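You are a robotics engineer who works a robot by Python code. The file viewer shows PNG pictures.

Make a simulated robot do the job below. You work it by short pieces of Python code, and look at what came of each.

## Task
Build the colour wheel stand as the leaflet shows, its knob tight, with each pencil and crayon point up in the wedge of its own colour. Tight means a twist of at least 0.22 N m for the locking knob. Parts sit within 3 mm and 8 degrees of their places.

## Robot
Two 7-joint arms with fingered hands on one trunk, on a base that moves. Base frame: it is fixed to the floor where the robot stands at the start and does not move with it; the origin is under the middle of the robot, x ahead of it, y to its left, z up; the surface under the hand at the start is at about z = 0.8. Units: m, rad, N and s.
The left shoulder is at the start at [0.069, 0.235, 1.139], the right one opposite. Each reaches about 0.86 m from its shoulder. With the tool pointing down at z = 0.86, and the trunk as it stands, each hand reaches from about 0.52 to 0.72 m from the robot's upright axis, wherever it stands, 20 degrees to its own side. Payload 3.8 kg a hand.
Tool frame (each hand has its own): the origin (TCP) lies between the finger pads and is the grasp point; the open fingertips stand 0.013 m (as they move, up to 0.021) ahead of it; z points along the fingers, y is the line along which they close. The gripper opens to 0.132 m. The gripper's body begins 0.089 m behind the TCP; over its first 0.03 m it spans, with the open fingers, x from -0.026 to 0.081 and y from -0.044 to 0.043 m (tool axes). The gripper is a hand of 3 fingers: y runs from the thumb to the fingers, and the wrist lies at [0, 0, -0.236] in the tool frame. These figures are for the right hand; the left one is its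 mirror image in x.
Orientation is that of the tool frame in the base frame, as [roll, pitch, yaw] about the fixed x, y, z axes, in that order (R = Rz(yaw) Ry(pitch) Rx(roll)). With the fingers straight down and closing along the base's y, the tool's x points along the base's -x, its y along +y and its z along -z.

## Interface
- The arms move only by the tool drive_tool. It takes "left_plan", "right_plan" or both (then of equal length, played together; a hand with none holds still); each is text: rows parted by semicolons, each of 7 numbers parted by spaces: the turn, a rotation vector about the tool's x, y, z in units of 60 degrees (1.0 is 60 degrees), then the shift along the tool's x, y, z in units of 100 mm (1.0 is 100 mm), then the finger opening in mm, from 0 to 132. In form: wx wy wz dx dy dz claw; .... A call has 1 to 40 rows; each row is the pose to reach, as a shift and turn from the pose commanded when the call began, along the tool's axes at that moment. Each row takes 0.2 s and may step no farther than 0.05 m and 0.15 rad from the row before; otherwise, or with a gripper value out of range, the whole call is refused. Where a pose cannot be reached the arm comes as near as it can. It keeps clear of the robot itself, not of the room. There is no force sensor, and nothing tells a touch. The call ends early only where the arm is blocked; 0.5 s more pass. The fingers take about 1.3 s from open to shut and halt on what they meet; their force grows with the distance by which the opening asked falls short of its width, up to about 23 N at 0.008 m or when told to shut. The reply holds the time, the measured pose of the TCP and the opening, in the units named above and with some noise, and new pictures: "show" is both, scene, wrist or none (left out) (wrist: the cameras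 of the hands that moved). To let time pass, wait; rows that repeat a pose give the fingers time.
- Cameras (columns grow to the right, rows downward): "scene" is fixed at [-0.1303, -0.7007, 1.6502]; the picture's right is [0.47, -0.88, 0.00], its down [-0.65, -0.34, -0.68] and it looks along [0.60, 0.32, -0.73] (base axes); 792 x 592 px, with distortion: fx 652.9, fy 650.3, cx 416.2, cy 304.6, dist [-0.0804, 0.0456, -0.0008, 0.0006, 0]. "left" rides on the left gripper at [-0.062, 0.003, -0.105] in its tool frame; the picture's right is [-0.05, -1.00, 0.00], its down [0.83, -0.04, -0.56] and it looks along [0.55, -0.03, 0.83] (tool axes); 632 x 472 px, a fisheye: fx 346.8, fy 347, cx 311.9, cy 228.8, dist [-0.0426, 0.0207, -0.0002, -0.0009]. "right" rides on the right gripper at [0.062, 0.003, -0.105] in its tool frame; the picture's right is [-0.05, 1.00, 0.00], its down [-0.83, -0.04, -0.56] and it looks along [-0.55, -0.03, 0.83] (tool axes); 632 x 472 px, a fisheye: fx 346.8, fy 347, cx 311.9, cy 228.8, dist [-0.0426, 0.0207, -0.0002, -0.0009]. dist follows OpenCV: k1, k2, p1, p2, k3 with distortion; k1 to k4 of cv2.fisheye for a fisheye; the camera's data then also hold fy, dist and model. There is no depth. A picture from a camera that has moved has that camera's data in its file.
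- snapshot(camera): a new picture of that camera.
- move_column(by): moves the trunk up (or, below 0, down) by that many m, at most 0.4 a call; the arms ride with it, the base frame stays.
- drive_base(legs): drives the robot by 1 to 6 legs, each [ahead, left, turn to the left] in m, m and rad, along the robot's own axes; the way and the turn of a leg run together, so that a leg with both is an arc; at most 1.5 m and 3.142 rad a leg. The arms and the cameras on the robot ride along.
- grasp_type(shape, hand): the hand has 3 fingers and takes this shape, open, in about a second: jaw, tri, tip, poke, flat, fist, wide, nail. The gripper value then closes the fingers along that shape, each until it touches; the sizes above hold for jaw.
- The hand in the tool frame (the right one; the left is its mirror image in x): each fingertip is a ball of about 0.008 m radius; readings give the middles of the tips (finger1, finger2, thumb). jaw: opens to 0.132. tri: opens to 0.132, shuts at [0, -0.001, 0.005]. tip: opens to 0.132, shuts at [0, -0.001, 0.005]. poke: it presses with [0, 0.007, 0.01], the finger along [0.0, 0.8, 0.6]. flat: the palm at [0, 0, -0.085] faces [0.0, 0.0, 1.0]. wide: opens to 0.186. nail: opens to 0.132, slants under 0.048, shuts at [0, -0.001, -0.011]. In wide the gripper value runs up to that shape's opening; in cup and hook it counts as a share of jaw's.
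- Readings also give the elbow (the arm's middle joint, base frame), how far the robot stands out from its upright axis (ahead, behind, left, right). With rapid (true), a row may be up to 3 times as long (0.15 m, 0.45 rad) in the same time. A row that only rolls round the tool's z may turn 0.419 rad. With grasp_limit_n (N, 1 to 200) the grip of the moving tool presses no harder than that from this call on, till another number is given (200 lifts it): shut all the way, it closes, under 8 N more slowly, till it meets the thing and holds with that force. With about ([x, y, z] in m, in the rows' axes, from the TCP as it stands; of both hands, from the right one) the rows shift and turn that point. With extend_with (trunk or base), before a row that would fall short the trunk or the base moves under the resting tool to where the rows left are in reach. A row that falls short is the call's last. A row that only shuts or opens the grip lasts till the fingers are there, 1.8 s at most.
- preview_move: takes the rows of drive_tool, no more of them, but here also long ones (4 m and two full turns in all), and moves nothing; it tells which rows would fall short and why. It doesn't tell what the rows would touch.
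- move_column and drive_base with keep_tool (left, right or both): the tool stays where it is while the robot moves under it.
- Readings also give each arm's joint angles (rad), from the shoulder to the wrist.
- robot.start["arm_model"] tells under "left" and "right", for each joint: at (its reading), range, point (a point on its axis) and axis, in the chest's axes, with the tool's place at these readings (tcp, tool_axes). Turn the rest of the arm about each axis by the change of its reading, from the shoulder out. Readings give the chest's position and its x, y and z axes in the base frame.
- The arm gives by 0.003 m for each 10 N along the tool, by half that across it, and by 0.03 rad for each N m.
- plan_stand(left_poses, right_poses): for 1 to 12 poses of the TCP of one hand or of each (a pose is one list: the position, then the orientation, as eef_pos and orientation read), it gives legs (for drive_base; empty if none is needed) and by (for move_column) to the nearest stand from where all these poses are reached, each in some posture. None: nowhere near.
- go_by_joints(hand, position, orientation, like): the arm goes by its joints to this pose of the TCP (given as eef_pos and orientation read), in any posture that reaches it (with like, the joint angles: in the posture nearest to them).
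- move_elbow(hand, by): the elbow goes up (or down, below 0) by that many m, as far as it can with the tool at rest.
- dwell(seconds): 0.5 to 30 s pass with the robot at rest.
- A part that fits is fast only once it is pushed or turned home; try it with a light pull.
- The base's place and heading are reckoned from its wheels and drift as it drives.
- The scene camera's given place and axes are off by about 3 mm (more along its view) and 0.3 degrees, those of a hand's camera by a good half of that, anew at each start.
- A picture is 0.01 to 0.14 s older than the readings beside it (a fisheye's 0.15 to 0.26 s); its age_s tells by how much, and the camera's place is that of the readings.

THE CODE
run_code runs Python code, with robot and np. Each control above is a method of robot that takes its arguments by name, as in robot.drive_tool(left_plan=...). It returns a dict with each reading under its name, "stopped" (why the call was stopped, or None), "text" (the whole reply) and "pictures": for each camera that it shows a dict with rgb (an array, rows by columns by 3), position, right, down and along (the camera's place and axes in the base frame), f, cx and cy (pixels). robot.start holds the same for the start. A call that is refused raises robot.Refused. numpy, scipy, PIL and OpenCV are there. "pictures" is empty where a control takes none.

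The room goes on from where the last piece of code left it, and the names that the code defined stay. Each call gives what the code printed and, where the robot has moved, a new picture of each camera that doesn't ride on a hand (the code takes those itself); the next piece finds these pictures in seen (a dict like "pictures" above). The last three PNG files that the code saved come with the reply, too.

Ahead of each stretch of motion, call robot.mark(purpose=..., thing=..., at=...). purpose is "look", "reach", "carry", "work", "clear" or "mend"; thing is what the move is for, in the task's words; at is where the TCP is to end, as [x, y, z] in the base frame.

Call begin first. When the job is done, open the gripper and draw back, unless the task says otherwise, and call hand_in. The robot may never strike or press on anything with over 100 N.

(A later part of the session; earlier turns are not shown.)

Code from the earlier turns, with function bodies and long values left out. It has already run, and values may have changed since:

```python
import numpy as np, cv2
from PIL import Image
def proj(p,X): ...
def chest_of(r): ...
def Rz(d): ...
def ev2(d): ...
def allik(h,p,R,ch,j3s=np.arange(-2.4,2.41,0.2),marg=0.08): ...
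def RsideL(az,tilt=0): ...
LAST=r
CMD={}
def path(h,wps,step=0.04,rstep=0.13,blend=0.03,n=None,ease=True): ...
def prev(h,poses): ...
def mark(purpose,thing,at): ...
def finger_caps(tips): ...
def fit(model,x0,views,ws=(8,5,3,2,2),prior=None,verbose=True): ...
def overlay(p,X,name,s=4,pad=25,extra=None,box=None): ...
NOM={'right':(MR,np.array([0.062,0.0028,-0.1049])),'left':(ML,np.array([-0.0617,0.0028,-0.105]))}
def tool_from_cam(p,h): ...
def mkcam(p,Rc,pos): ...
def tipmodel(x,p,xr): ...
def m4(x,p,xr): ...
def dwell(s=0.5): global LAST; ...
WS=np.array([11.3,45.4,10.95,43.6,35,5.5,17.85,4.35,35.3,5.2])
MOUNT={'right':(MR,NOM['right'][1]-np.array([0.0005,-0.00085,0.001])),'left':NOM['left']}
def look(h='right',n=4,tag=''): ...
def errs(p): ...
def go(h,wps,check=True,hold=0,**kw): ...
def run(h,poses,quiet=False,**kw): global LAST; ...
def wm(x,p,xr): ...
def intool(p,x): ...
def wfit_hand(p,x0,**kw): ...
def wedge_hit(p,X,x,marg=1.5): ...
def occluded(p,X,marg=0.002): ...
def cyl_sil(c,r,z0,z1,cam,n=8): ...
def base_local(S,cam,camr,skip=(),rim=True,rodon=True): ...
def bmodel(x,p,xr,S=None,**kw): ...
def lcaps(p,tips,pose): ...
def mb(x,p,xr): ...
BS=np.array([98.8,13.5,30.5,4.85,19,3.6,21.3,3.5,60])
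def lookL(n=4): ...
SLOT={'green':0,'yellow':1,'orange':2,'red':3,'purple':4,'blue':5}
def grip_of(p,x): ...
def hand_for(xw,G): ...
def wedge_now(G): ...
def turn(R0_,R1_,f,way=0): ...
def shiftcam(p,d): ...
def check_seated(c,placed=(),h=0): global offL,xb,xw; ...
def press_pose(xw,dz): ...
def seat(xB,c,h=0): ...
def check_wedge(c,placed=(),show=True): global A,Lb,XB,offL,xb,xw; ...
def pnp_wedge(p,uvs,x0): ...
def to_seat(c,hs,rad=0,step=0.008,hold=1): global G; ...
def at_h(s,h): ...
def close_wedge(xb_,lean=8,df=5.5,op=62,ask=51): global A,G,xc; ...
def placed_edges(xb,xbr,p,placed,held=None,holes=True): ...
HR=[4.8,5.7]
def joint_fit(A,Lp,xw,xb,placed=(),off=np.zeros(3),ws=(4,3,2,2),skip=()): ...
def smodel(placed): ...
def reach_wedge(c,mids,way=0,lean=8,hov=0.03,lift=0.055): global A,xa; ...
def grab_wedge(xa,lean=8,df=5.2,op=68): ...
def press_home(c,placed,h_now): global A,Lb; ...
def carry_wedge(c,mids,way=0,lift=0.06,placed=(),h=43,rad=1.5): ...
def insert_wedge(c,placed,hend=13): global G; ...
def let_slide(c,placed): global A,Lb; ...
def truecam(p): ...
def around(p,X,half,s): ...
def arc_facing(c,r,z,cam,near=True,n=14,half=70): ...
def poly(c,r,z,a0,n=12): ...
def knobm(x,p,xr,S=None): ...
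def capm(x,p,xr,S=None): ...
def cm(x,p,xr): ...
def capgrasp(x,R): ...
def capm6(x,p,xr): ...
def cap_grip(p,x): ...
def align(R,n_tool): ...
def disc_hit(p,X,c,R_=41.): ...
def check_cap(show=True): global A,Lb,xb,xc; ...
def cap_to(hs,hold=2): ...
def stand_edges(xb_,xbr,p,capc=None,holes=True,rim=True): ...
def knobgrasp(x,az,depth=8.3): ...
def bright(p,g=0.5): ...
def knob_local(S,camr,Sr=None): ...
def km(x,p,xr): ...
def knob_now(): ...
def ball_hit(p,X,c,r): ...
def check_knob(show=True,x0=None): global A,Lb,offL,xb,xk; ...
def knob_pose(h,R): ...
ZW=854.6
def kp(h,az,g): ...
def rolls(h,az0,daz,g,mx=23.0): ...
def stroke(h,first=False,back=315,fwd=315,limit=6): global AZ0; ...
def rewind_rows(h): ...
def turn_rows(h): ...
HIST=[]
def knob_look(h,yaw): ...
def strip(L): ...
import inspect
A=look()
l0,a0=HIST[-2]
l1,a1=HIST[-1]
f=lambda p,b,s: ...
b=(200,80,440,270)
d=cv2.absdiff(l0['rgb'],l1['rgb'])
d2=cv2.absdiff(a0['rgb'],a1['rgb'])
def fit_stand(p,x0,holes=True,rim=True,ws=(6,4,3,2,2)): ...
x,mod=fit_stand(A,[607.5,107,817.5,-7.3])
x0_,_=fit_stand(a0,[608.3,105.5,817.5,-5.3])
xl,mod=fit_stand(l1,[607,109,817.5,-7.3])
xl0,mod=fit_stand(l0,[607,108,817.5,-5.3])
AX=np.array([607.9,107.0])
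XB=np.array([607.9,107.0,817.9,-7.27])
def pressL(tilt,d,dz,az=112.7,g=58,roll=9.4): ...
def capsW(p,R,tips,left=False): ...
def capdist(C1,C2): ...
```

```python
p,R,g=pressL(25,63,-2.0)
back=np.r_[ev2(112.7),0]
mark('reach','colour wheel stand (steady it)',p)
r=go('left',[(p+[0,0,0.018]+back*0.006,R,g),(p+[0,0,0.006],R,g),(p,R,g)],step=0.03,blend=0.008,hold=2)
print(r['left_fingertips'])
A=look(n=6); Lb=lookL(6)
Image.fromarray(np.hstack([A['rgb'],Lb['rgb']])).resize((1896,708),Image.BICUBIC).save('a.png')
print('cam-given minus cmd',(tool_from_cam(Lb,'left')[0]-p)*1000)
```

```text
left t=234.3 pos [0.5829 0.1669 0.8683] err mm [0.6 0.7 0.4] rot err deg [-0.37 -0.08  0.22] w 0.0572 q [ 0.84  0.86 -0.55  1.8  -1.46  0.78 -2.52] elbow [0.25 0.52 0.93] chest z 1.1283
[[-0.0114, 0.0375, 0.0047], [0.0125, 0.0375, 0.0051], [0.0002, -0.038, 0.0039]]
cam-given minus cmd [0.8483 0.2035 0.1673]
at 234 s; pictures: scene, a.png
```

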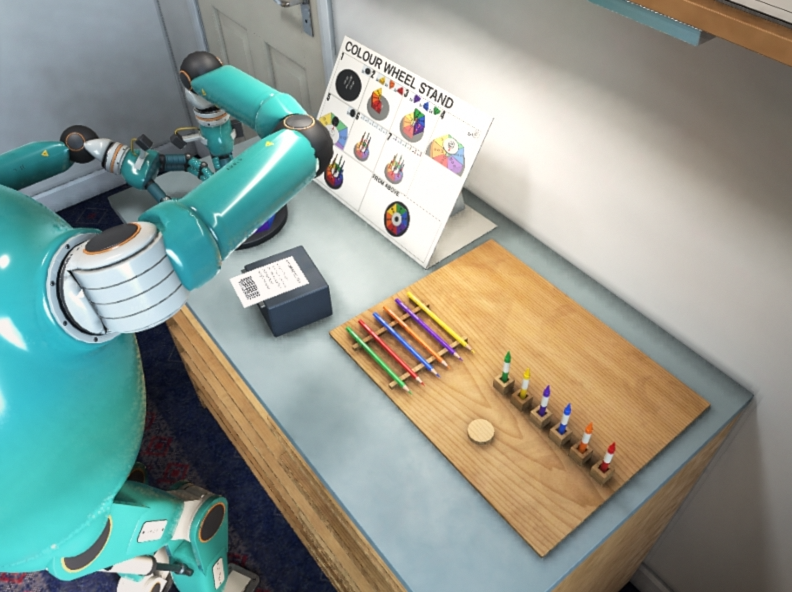

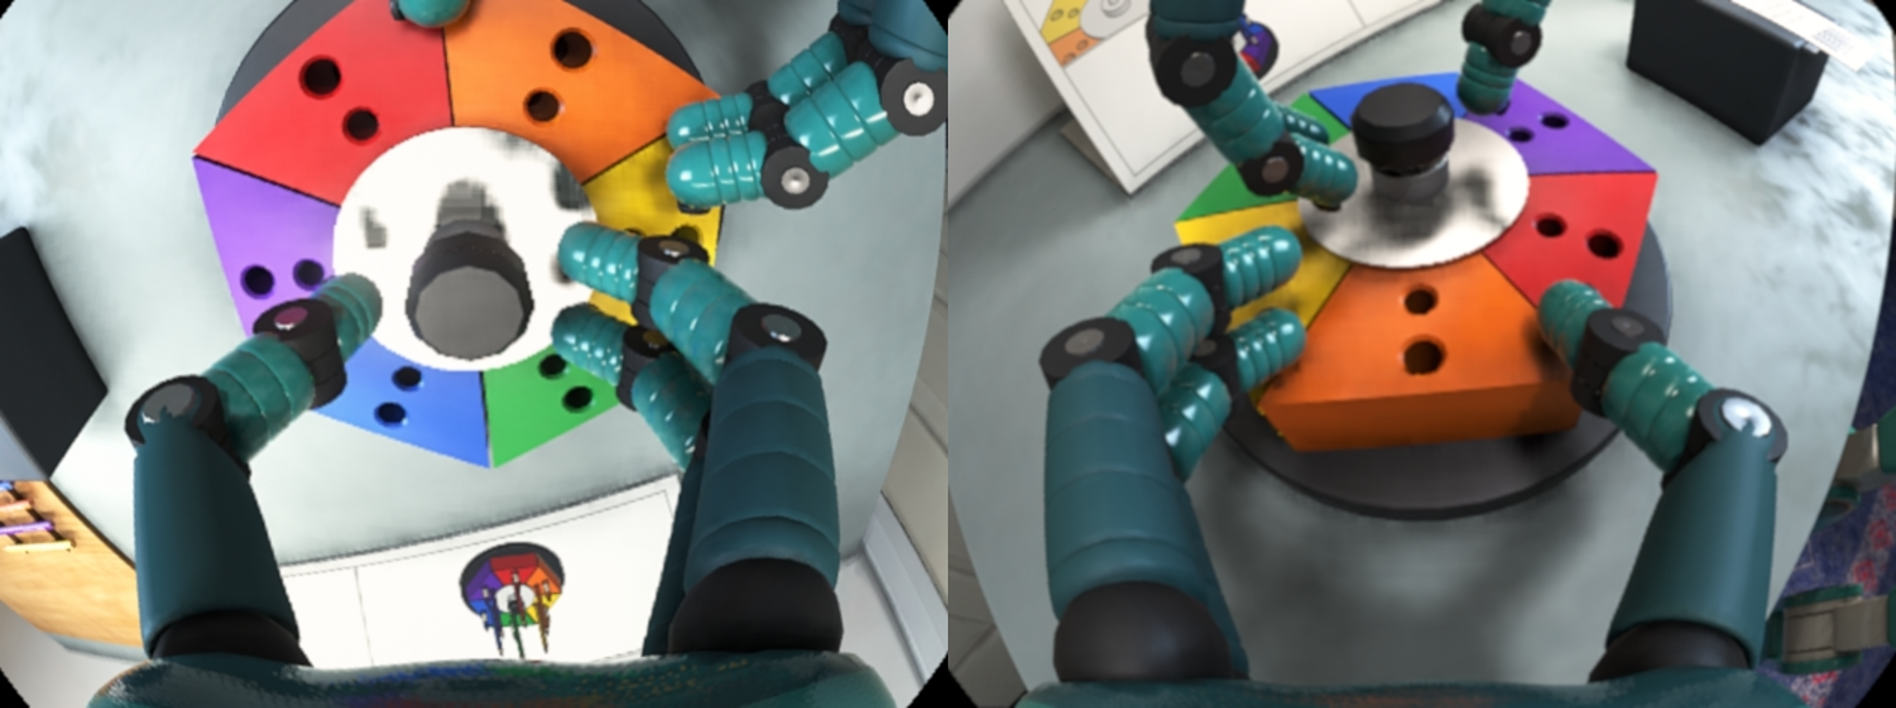

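```python
def relL(Lb,x0=None):
    # the stand as seen from the left camera placed by the commanded pose
    P_,R_=CMD['left'][:2]; M,m=MOUNT['left'] if 'left' in MOUNT else NOM['left']
    q=mkcam(Lb,R_@M,P_+R_@m); lcaps(q,LAST['left_fingertips'],(P_,R_)); q['caps']+=look(n=1)['caps']
    x,mod=fit_stand(q,XB if x0 is None else x0); return x,q,mod
x1,q1,mod=relL(Lb); print(x1); Lprev=Lb
p,R,g=pressL(25,63,-5.5)
mark('work','colour wheel stand (steady it)',p)
r=go('left',[(p,R,g)],step=0.002,hold=2)
print(r['left_fingertips'])
Lb=lookL(6); x2,q2,mod=relL(Lb,x1); print(x2, x2-x1)
print('cam-given minus cmd',(tool_from_cam(Lb,'left')[0]-p)*1000)
Image.fromarray(np.hstack([Lprev['rgb'][30:330,130:500],Lb['rgb'][30:330,130:500]])).resize((1850,750),Image.BICUBIC).save('a.png')
```

```text
fit n=182 med|r|=0.36 px, >1px: 34
[606.7457 106.606  815.1343  -7.2516]
left t=235.6 pos [0.5826 0.1671 0.868 ] err mm [0.3 0.9 3.6] rot err deg [-0.66  0.14  0.21] w 0.0567 q [ 0.84  0.85 -0.55  1.8  -1.45  0.78 -2.52] elbow [0.25 0.52 0.94] chest z 1.1282
[[-0.0114, 0.0375, 0.0047], [0.0125, 0.0375, 0.0051], [0.0007, -0.0375, 0.0039]]
  fit n=181 med|r|=0.38 px, >1px: 35
[607.6861 105.9657 810.9302  -7.4534] [ 0.9404 -0.6403 -4.2042 -0.2017]
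cam-given minus cmd [-0.2656  1.0885  3.8445]
at 236 s; pictures: scene, a.png
```

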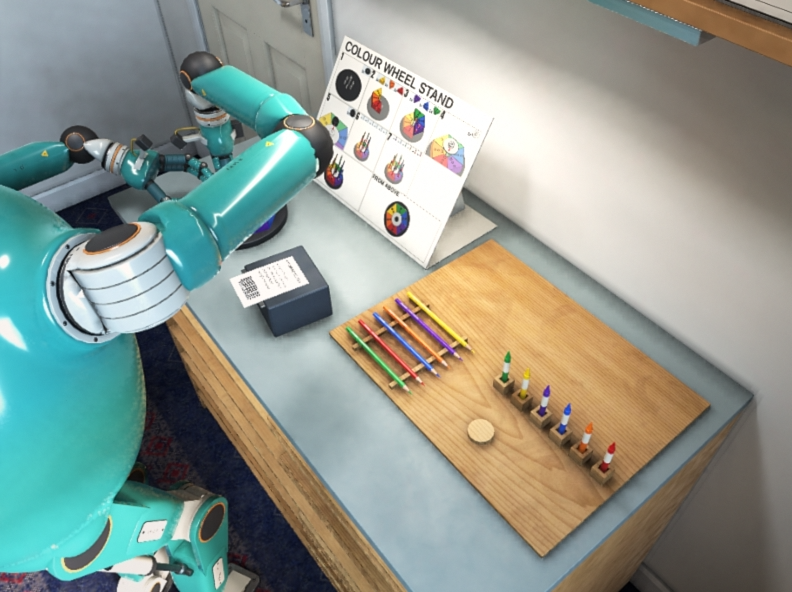

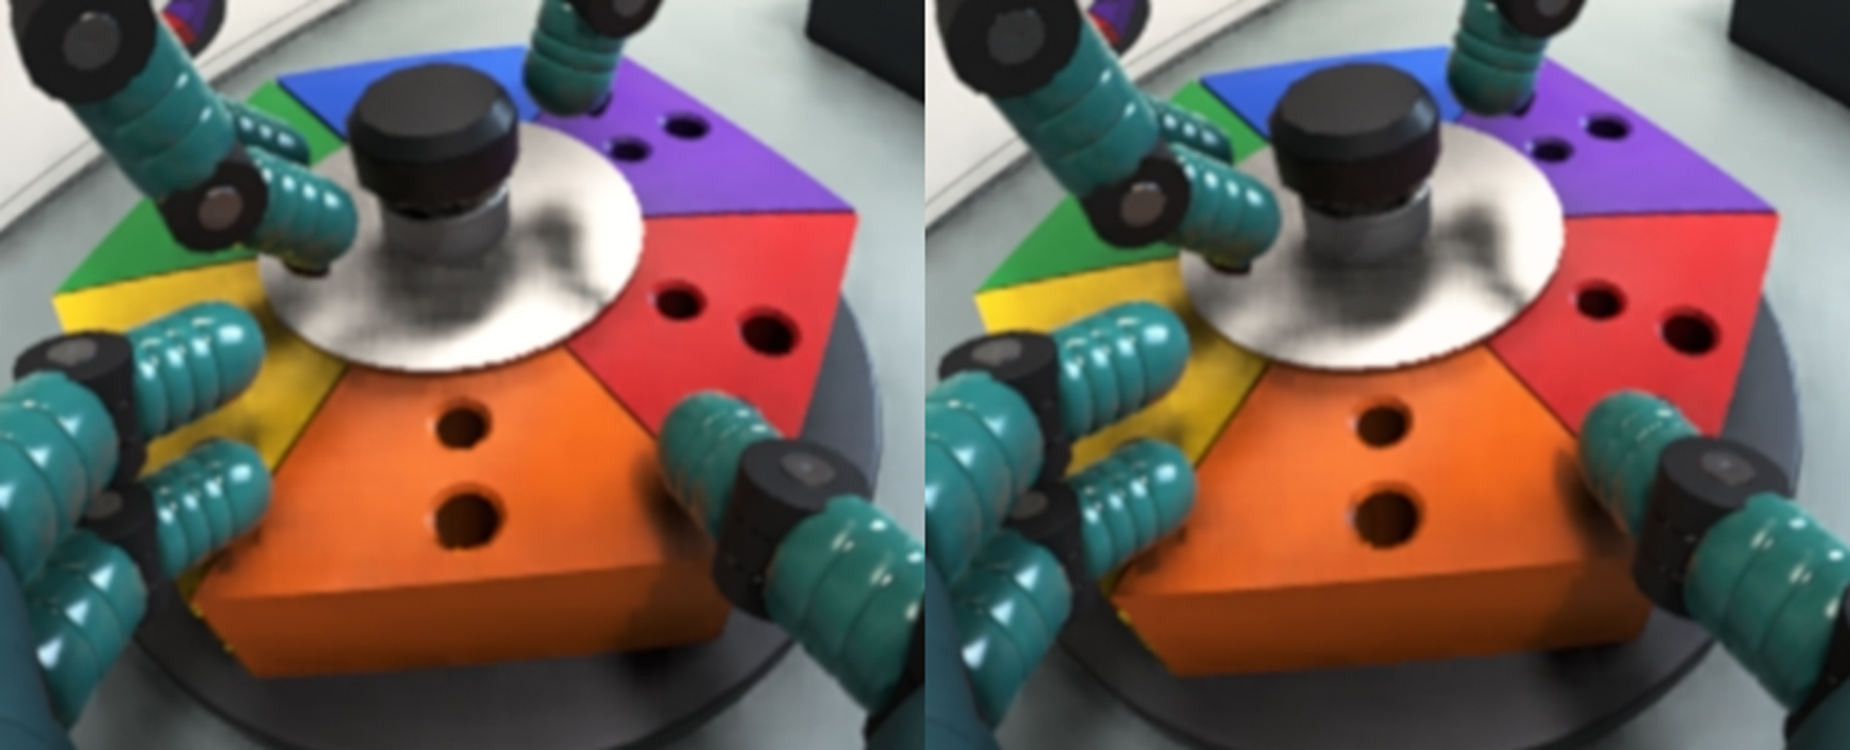

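```python
h=33.3
TL=[(look(n=6),lookL(6))]
mark('work','locking knob',kp(h,385,0)[0])
r=run('right',[kp(h,410,0)]+rolls(h,410,-25,0,7.0)+[kp(h,385,0)]*2,grasp_limit_n=200)
print(r['right_fingertips'],r['left_fingertips'])
TL.append((look(n=6),lookL(6)))
def showT(L):
    f=lambda p,b,s: cv2.resize(p['rgb'][b[1]:b[3],b[0]:b[2]],None,fx=s,fy=s,interpolation=2)
    Image.fromarray(np.hstack([f(a,(240,120,385,265),6) for a,l in L])).save('a.png')
    Image.fromarray(np.hstack([f(l,(130,30,500,330),2.5) for a,l in L])).save('b.png')
showT(TL[-2:])
x3,q3,mod=relL(TL[-1][1],x2); print(x3-x2)
```

```text
right t=237.7 pos [0.6084 0.1073 0.8837] err mm [ 0.5  0.3 -0.2] rot err deg [ 0.22  0.07 -0.01] w 0.0229 q [ 1.77  0.61 -1.2   1.41 -1.65  1.6  -2.27] elbow [ 0.5  -0.17  1.11] chest z 1.1262
[[0.0116, 0.0154, 0.0044], [-0.0128, 0.0184, 0.0051], [0.0003, -0.0205, 0.0044]] [[-0.0114, 0.0375, 0.0047], [0.0125, 0.0375, 0.0051], [-0.0005, -0.0374, 0.0043]]
  fit n=186 med|r|=0.50 px, >1px: 40
[-1.0204 -0.3201 -0.0438 -0.0793]
at 238 s; pictures: scene, a.png, b.png
```

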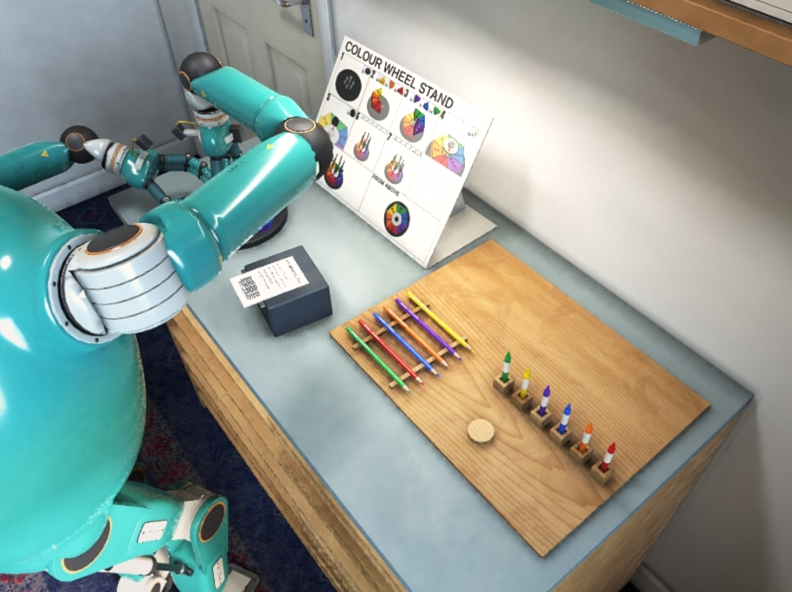

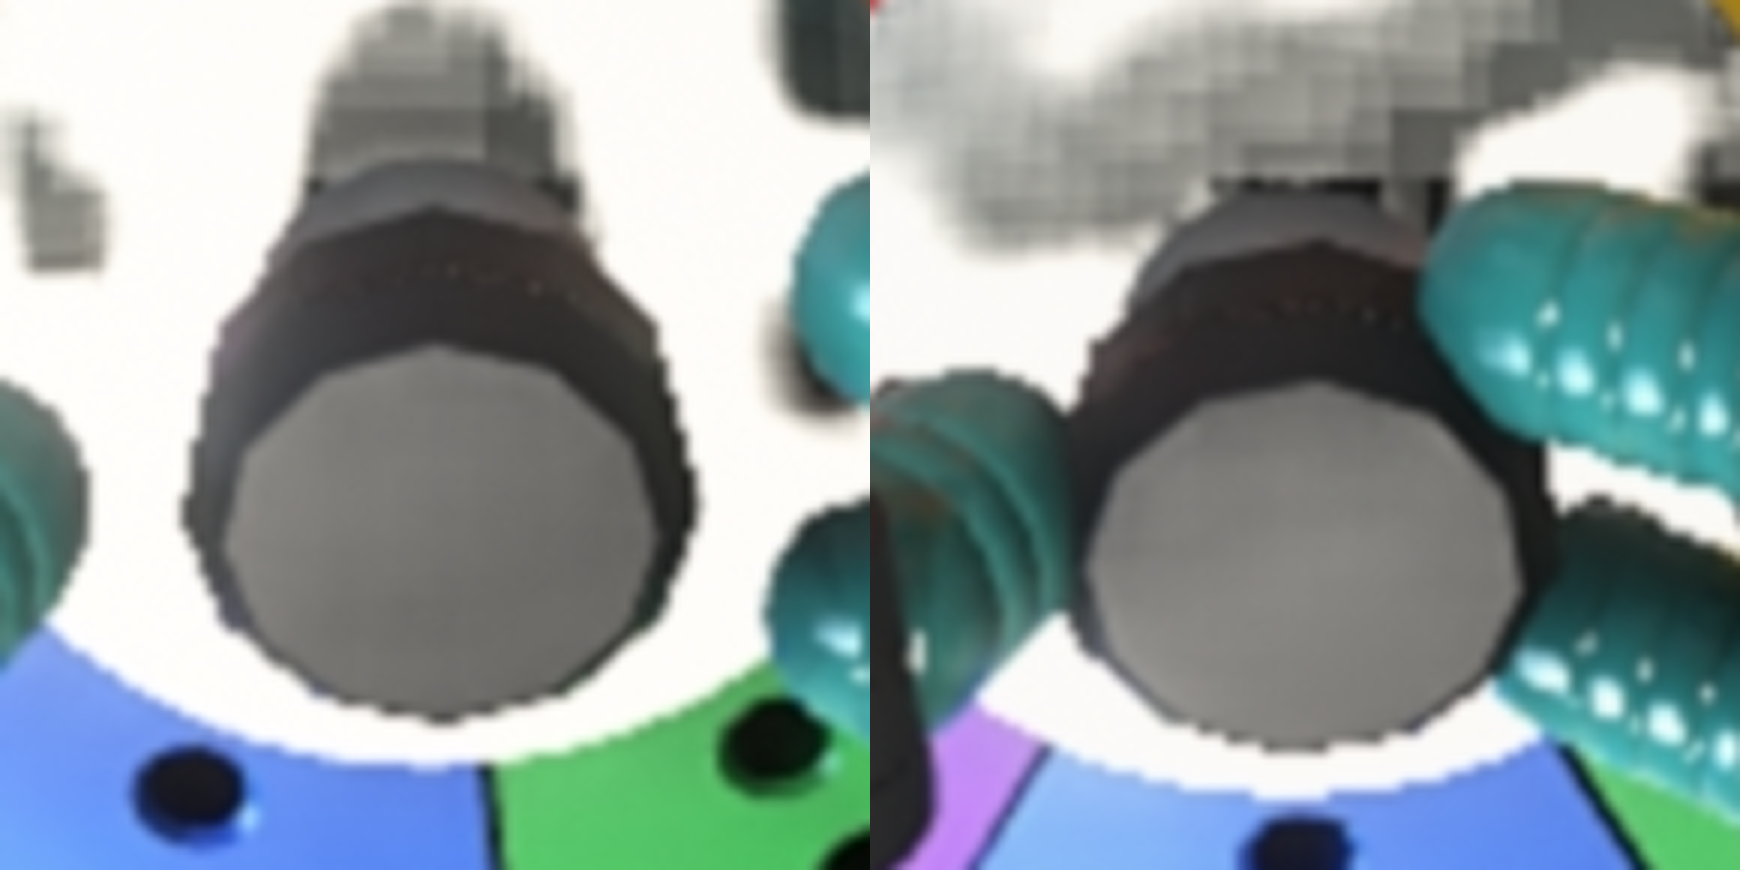

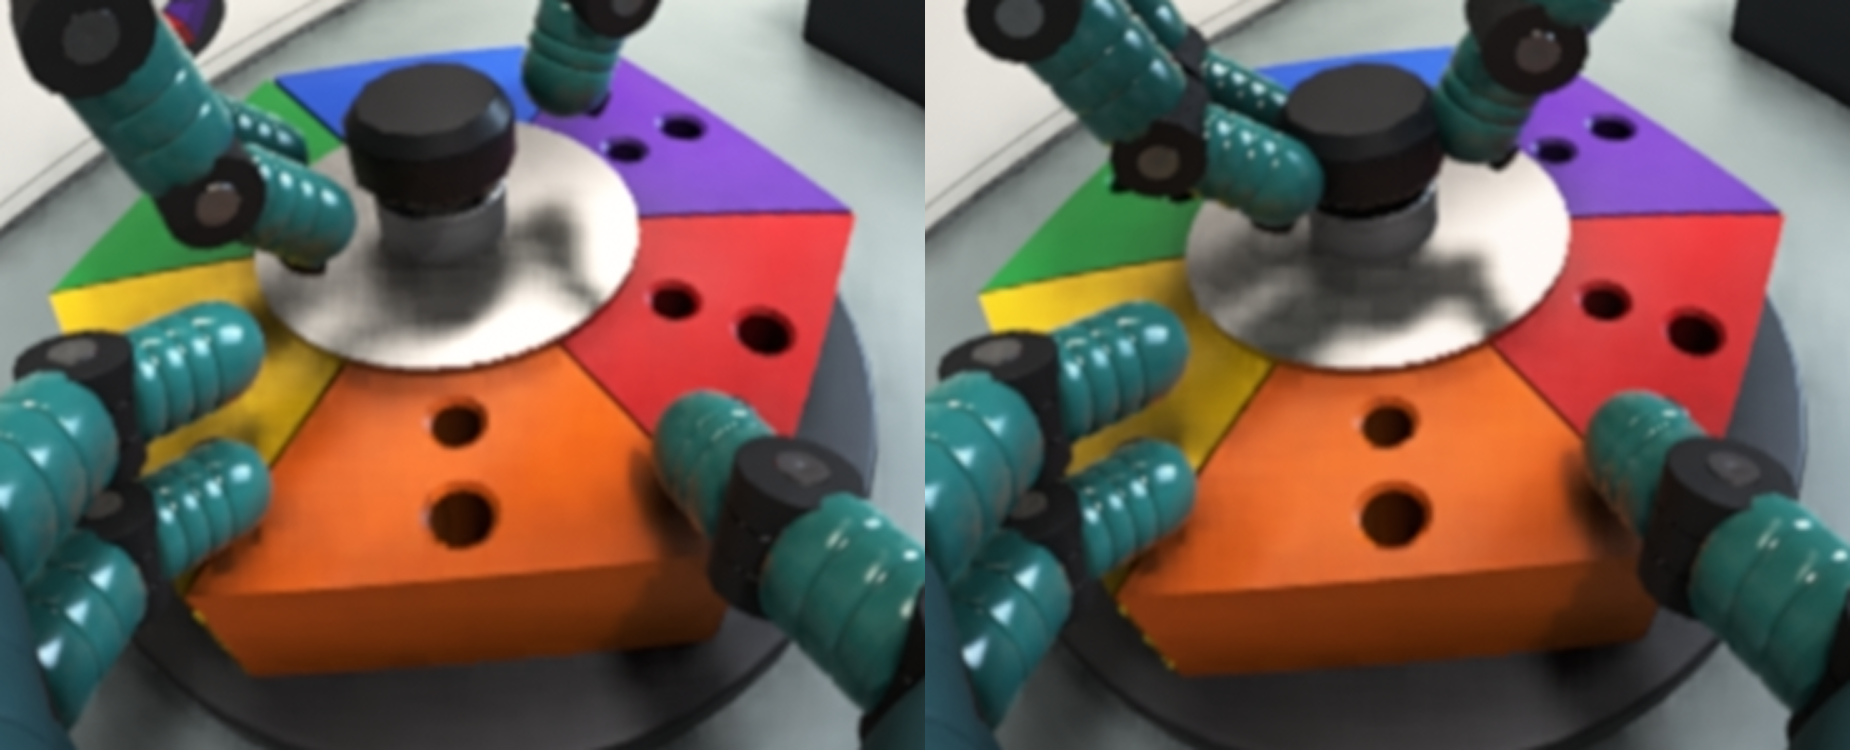

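```python
def knob_angle(p,show=None):
    # top face outline on the plane of the knob's top -> 12th harmonic
    z=(ZW+33.3)/1000; c=np.r_[AX/1000,z]; g=p['rgb'].astype(float).mean(2)
    from scipy.ndimage import map_coordinates,gaussian_filter1d
    th=np.radians(np.arange(0,360,1.5)); rr=np.arange(0.009,0.0165,0.00005)
    for it in range(3):
        X=c+rr[None,:,None]*np.stack([np.cos(th),np.sin(th),0*th],-1)[:,None,:]
        uv=proj(p,X); I=map_coordinates(g,[uv[...,1],uv[...,0]],order=3)
        D=-gaussian_filter1d(I,3,axis=1,order=1); k=D.argmax(1); re=rr[k]; w=np.clip(D.max(1),0,None); 
        ok=(w>0.3*np.median(w))&(abs(re-np.median(re))<0.002)
        M=np.c_[np.ones(len(th)),np.cos(th),np.sin(th),np.cos(2*th),np.sin(2*th),np.cos(12*th),np.sin(12*th)]
        for j in range(3):
            s=np.linalg.lstsq(M[ok],re[ok],rcond=None)[0]; ok&=abs(M@s-re)<0.0004
        c[:2]+=s[1:3]
    return round(np.degrees(np.arctan2(s[6],s[5]))/12%30,1),round(np.hypot(s[5],s[6])*1000,2),round(s[0]*1000,2),ok.sum()
print([knob_angle(a) for l,a in HIST],[knob_angle(a) for a,l in TL])
mark('work','locking knob',kp(h,370,0)[0])
r=run('right',rolls(h,385,-15,0,7.0)+[kp(h,370,0)]*2)
print(r['right_fingertips'],r['left_fingertips'])
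TL.append((look(n=6),lookL(6))); showT(TL[-2:]); print(knob_angle(TL[-1][0]))
x3,q3,mod=relL(TL[-1][1],x2); print(x3-x2)
```

```text
[(np.float64(9.8), np.float64(0.17), np.float64(12.7), np.int64(154)), (np.float64(7.8), np.float64(0.15), np.float64(12.41), np.int64(186)), (np.float64(18.2), np.float64(0.16), np.float64(12.35), np.int64(196)), (np.float64(7.1), np.float64(0.15), np.float64(12.13), np.int64(204)), (np.float64(18.6), np.float64(0.16), np.float64(12.16), np.int64(202))] [(np.float64(18.5), np.float64(0.15), np.float64(12.16), np.int64(199)), (np.float64(18.0), np.float64(0.16), np.float64(12.36), np.int64(194))]
right t=238.9 pos [0.6094 0.1093 0.8828] err mm [ 1.5  2.3 -1.1] rot err deg [ 0.27 -0.51  0.73] w 0.0224 q [ 1.76  0.61 -1.2   1.42 -1.66  1.6  -2.02] elbow [ 0.5  -0.17  1.11] chest z 1.1262
[[0.0125, 0.0142, 0.0048], [-0.0113, 0.0188, 0.0052], [0.0003, -0.0205, 0.0044]] [[-0.0114, 0.0375, 0.0047], [0.0125, 0.0375, 0.0051], [-0.0005, -0.0374, 0.0043]]
(np.float64(10.2), np.float64(0.16), np.float64(12.42), np.int64(182))
  fit n=189 med|r|=0.50 px, >1px: 41
[-1.23   -0.2745 -0.0372 -0.149 ]
at 239 s; pictures: scene, a.png, b.png
```

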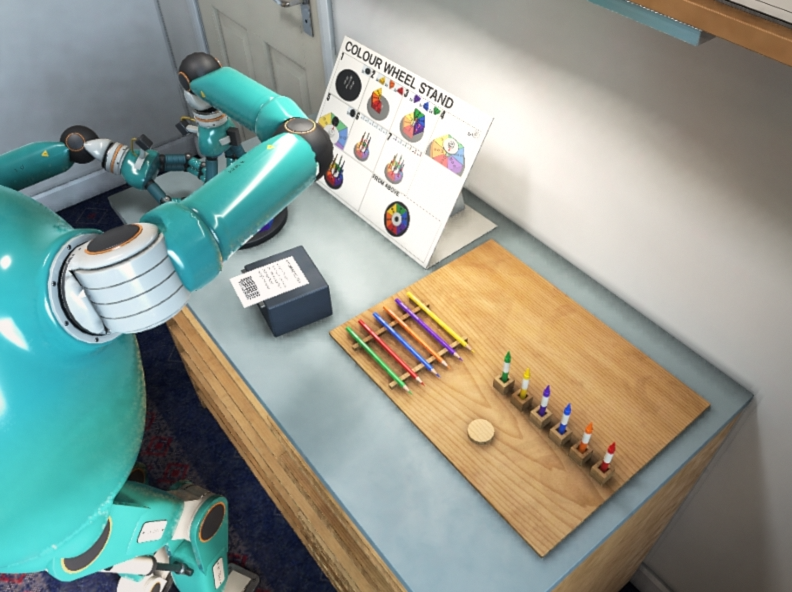

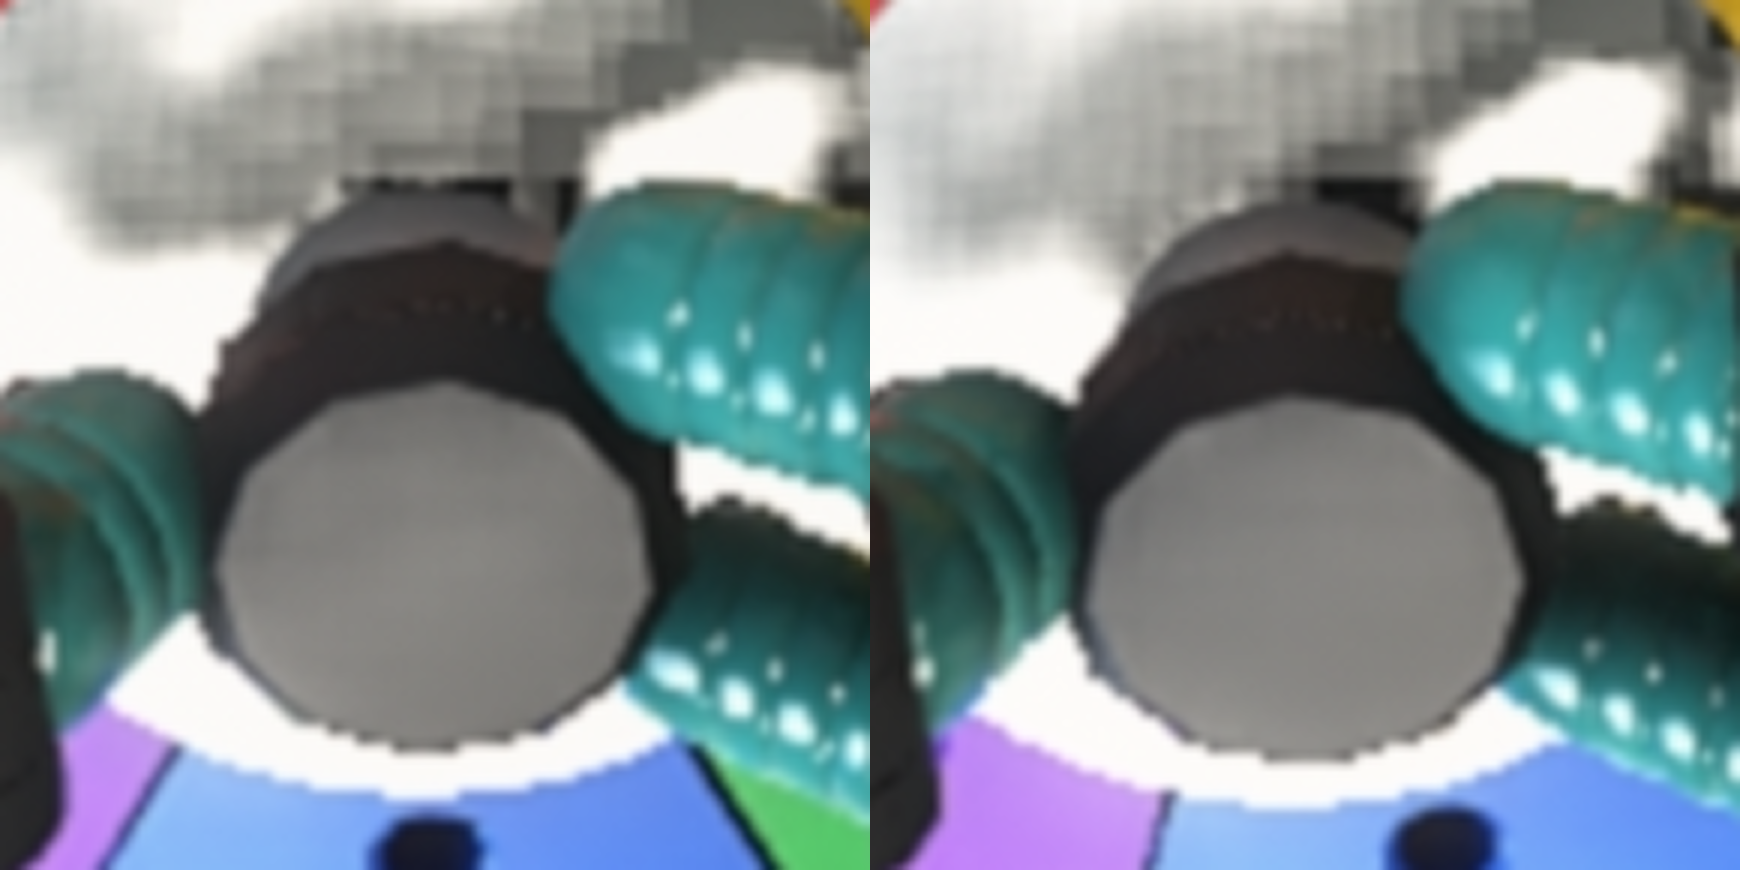

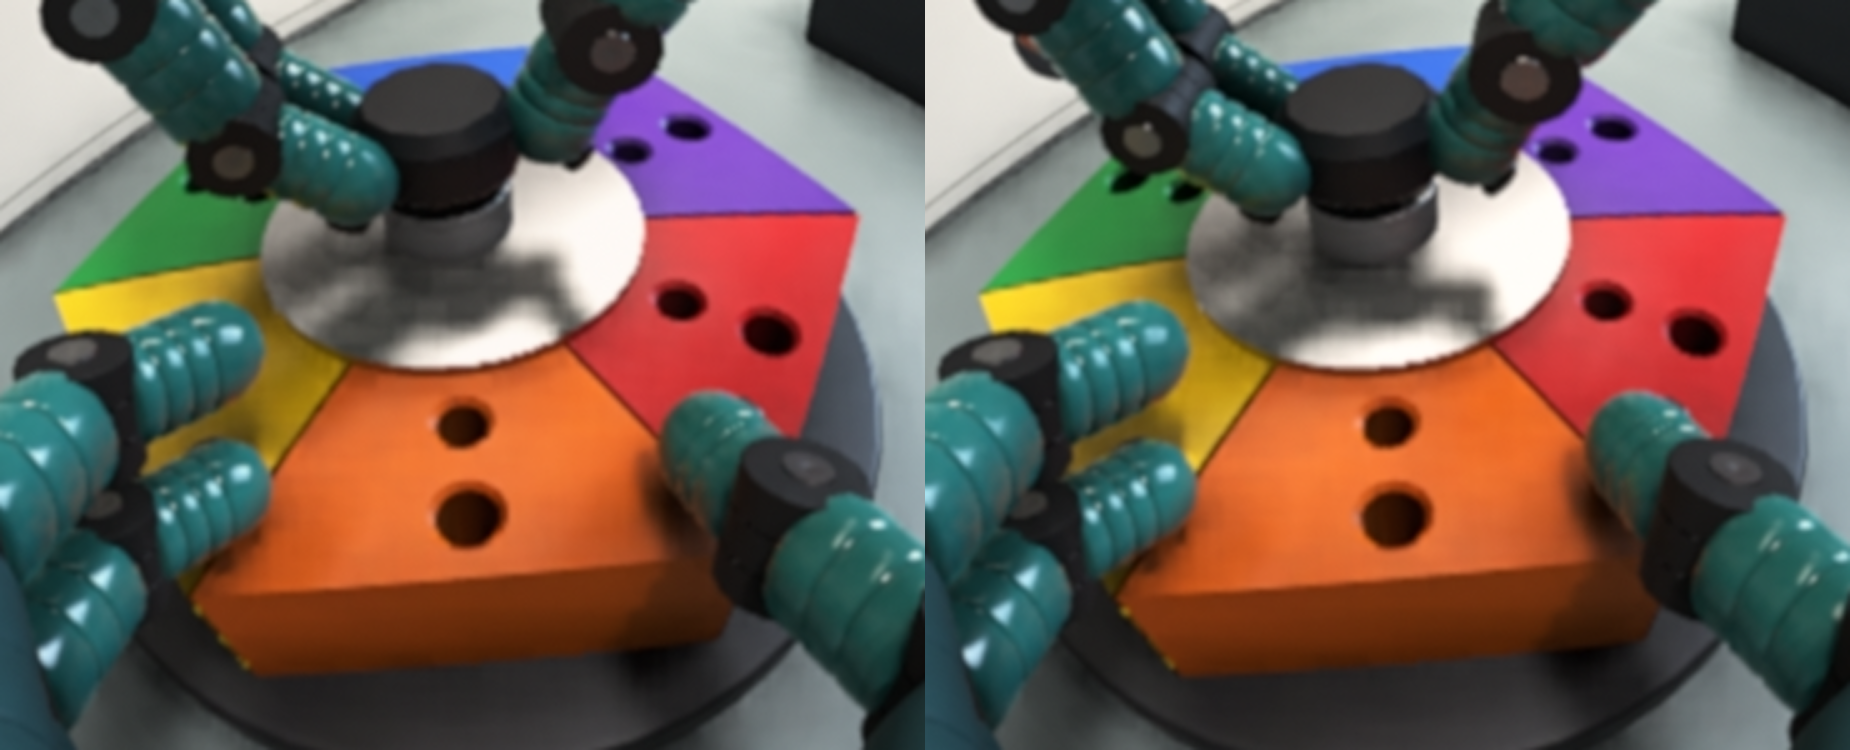

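```python
def twist(a0,da):
    global r
    mark('work','locking knob',kp(h,a0+da,0)[0])
    r=run('right',rolls(h,a0,da,0,7.0)+[kp(h,a0+da,0)]*2)
    print(r['right_fingertips'],r['left_fingertips'])
    TL.append((look(n=6),lookL(6))); showT(TL[-2:]); print(knob_angle(TL[-1][0]),errs(TL[-1][0]))
    x3,q3,mod=relL(TL[-1][1],x2); print(x3-x2)
twist(370,-20)
for a,l in TL: print(errs(a), fit_stand(a,XB,ws=(6,4,3,2))[0])
```

```text
right t=240.2 pos [0.6096 0.1079 0.8819] err mm [ 1.7  0.9 -2. ] rot err deg [ 0.11 -0.04  0.56] w 0.0224 q [ 1.76  0.61 -1.19  1.41 -1.66  1.61 -1.67] elbow [ 0.5  -0.17  1.11] chest z 1.1262
[[0.0118, 0.0134, 0.0031], [-0.0113, 0.0188, 0.0052], [-0.0002, -0.0211, 0.0031]] [[-0.0114, 0.0375, 0.0047], [0.0125, 0.0375, 0.0051], [-0.0005, -0.0374, 0.0043]]
(np.float64(2.0), np.float64(0.15), np.float64(12.58), np.int64(171)) read-cmd [ 1.7  0.9 -2. ] given-cmd [ 0.7  1.3 -1.3] rot [ 0.22 -0.01  0.45]
  fit n=195 med|r|=0.62 px, >1px: 56
[-1.8679 -0.2312  1.0353 -1.1444]
  fit n=205 med|r|=0.43 px, >1px: 45
read-cmd [0.4 1.1 1.1] given-cmd [-0.6  0.9 -1.3] rot [ 0.16  0.14 -0.06] [608.0517 106.416  818.2509  -7.4572]
  fit n=187 med|r|=0.69 px, >1px: 48
read-cmd [ 0.5  0.3 -0.2] given-cmd [-0.5  1.4 -2.2] rot [ 0.12  0.22 -0.14] [607.863  105.8914 819.2457  -7.3766]
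  fit n=201 med|r|=0.65 px, >1px: 65
read-cmd [ 1.5  2.3 -1.1] given-cmd [ 0.3  2.4 -1.6] rot [ 0.35 -0.44  0.68] [607.7417 105.4087 819.8637  -7.8711]
  fit n=207 med|r|=0.65 px, >1px: 67
read-cmd [ 1.7  0.9 -2. ] given-cmd [ 0.7  1.3 -1.3] rot [ 0.22 -0.01  0.45] [608.2842 105.1804 820.3188  -8.8973]
at 240 s; pictures: scene, a.png, b.png
```

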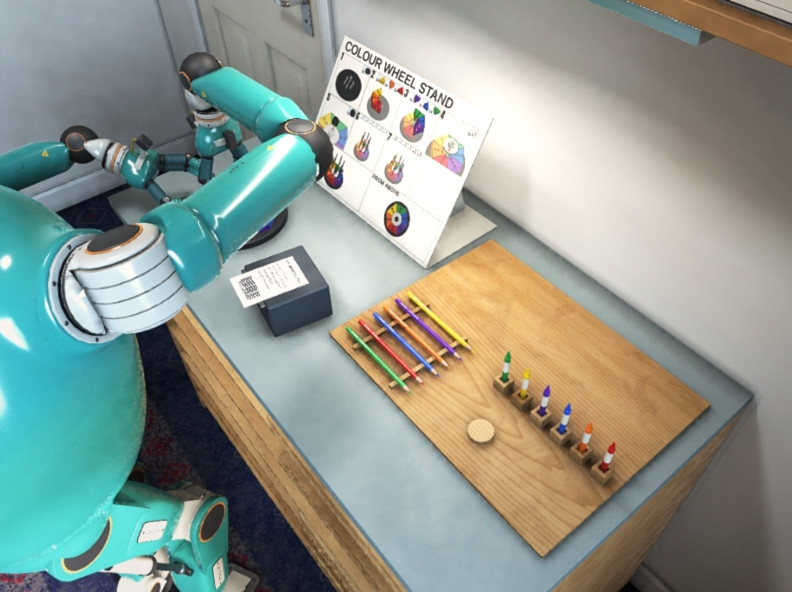

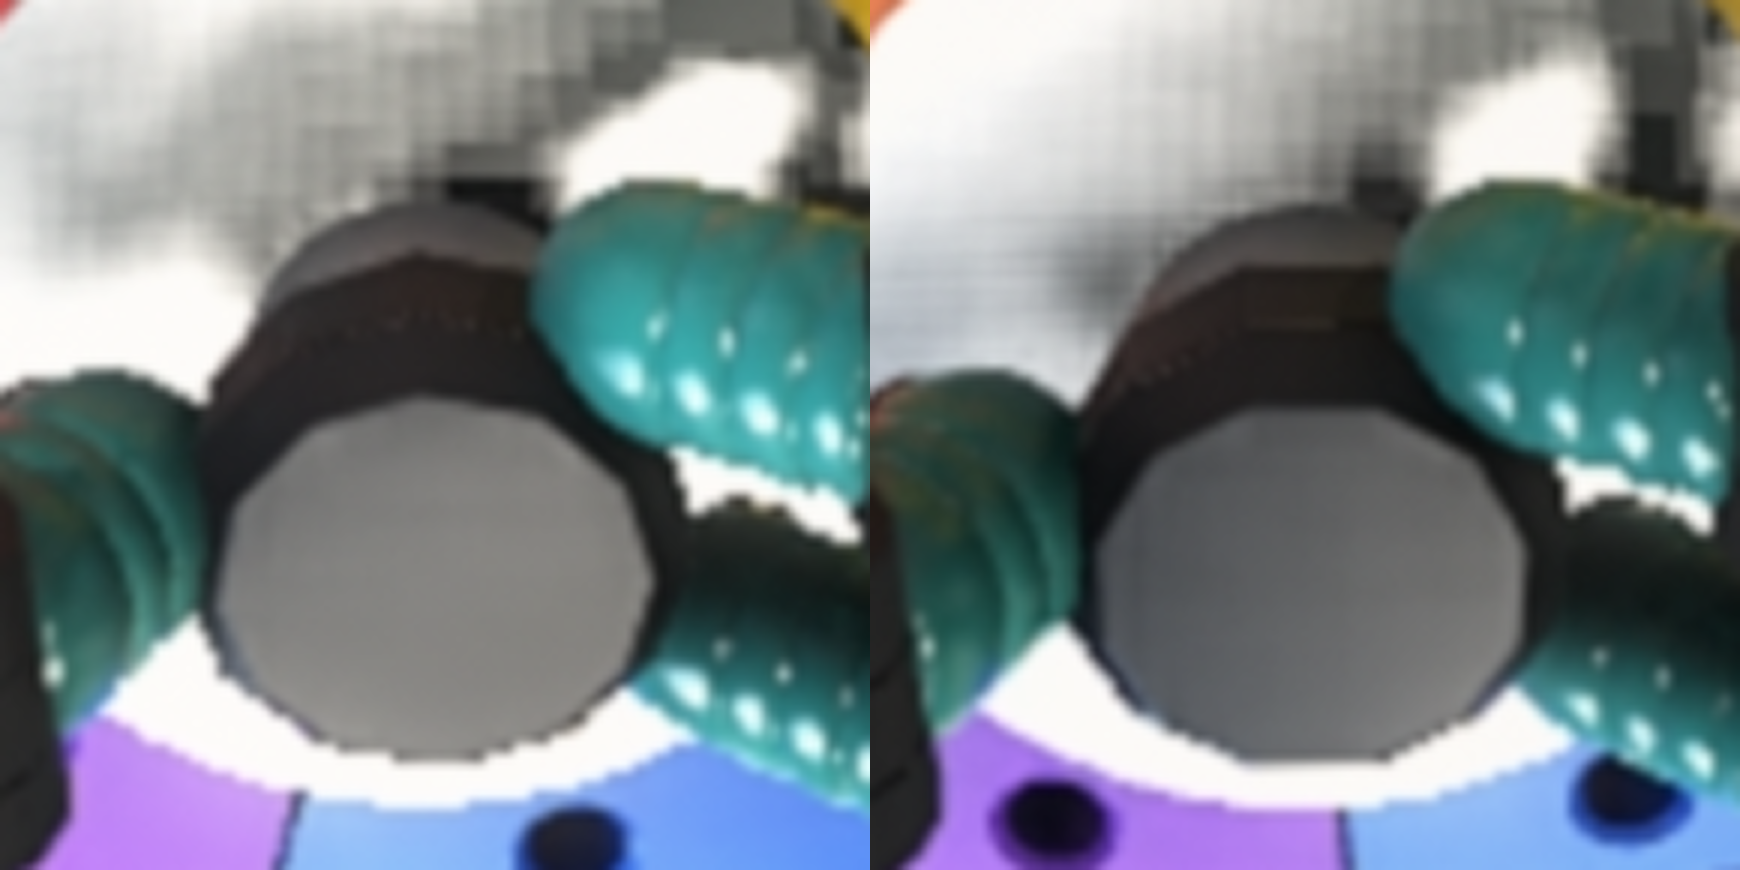

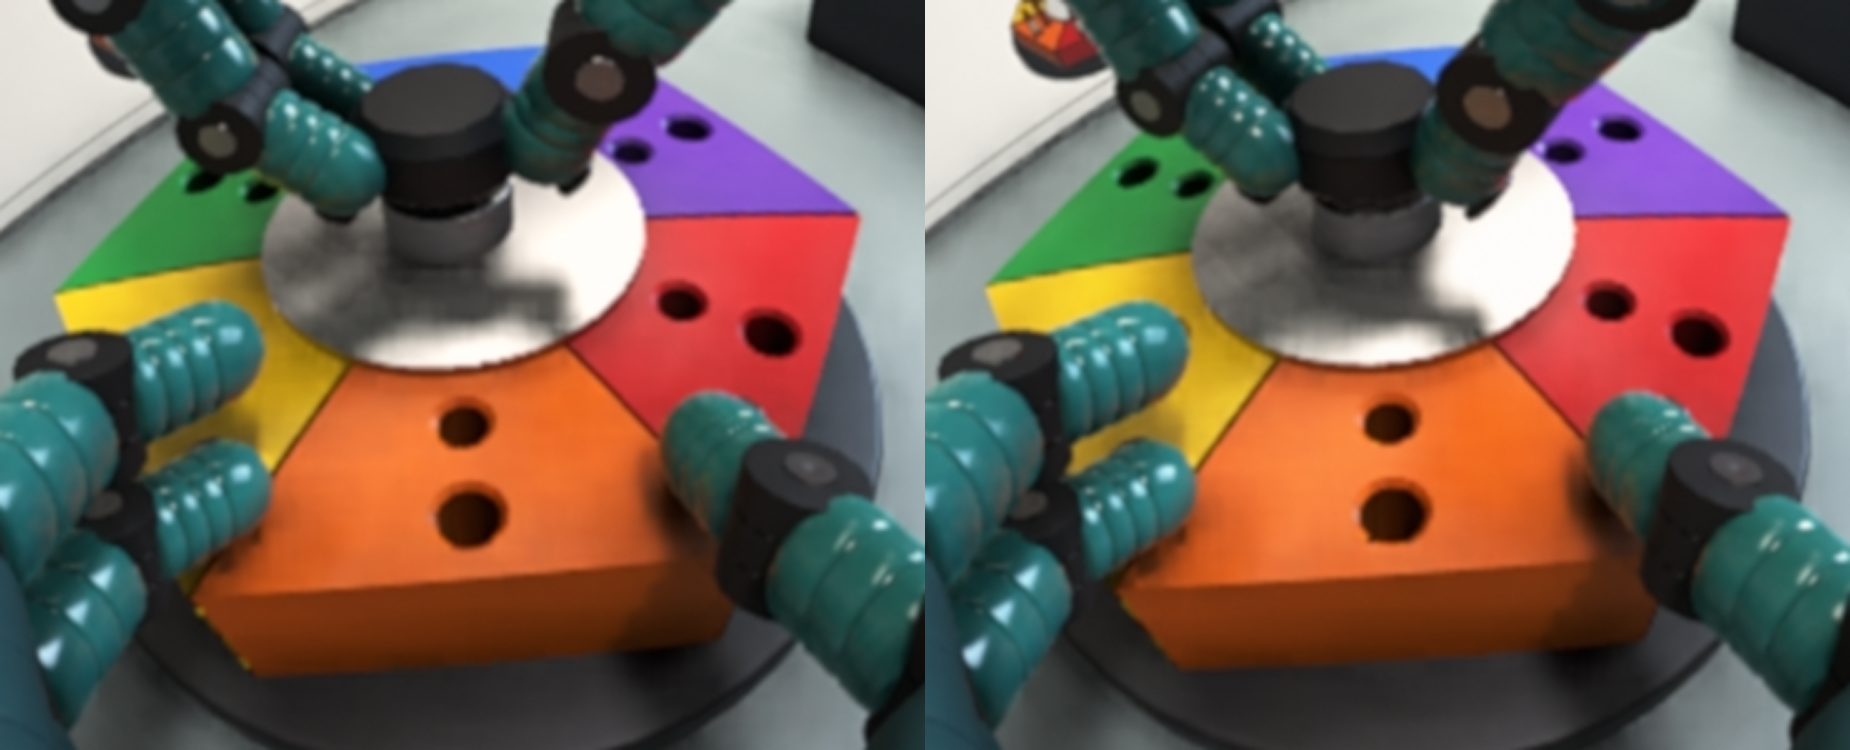

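```python
twist(350,-24)
print(fit_stand(TL[-1][0],XB+[0,-1,2,-2],ws=(6,4,3,2))[0])
```

```text
right t=241.7 pos [0.6104 0.1088 0.882 ] err mm [ 2.5  1.8 -1.9] rot err deg [-0.   -0.31  0.84] w 0.021 q [ 1.75  0.6  -1.18  1.41 -1.67  1.61 -1.25] elbow [ 0.5  -0.17  1.11] chest z 1.1272
[[0.0121, 0.0097, 0.0033], [-0.0122, 0.0202, 0.0061], [-0.0002, -0.0205, 0.0027]] [[-0.0114, 0.0375, 0.0047], [0.0125, 0.0375, 0.0051], [-0.0004, -0.0386, 0.0036]]
(np.float64(8.9), np.float64(0.09), np.float64(12.32), np.int64(132)) read-cmd [ 2.5  1.8 -1.9] given-cmd [ 2.1  0.8 -1.7] rot [ 0.09 -0.17  0.72]
  fit n=207 med|r|=0.75 px, >1px: 64
[-2.8847 -2.3387  0.6998 -2.5342]
  fit n=208 med|r|=0.61 px, >1px: 73
[606.2074 102.3006 820.4366  -9.7226]
at 242 s; pictures: scene, a.png, b.png
```

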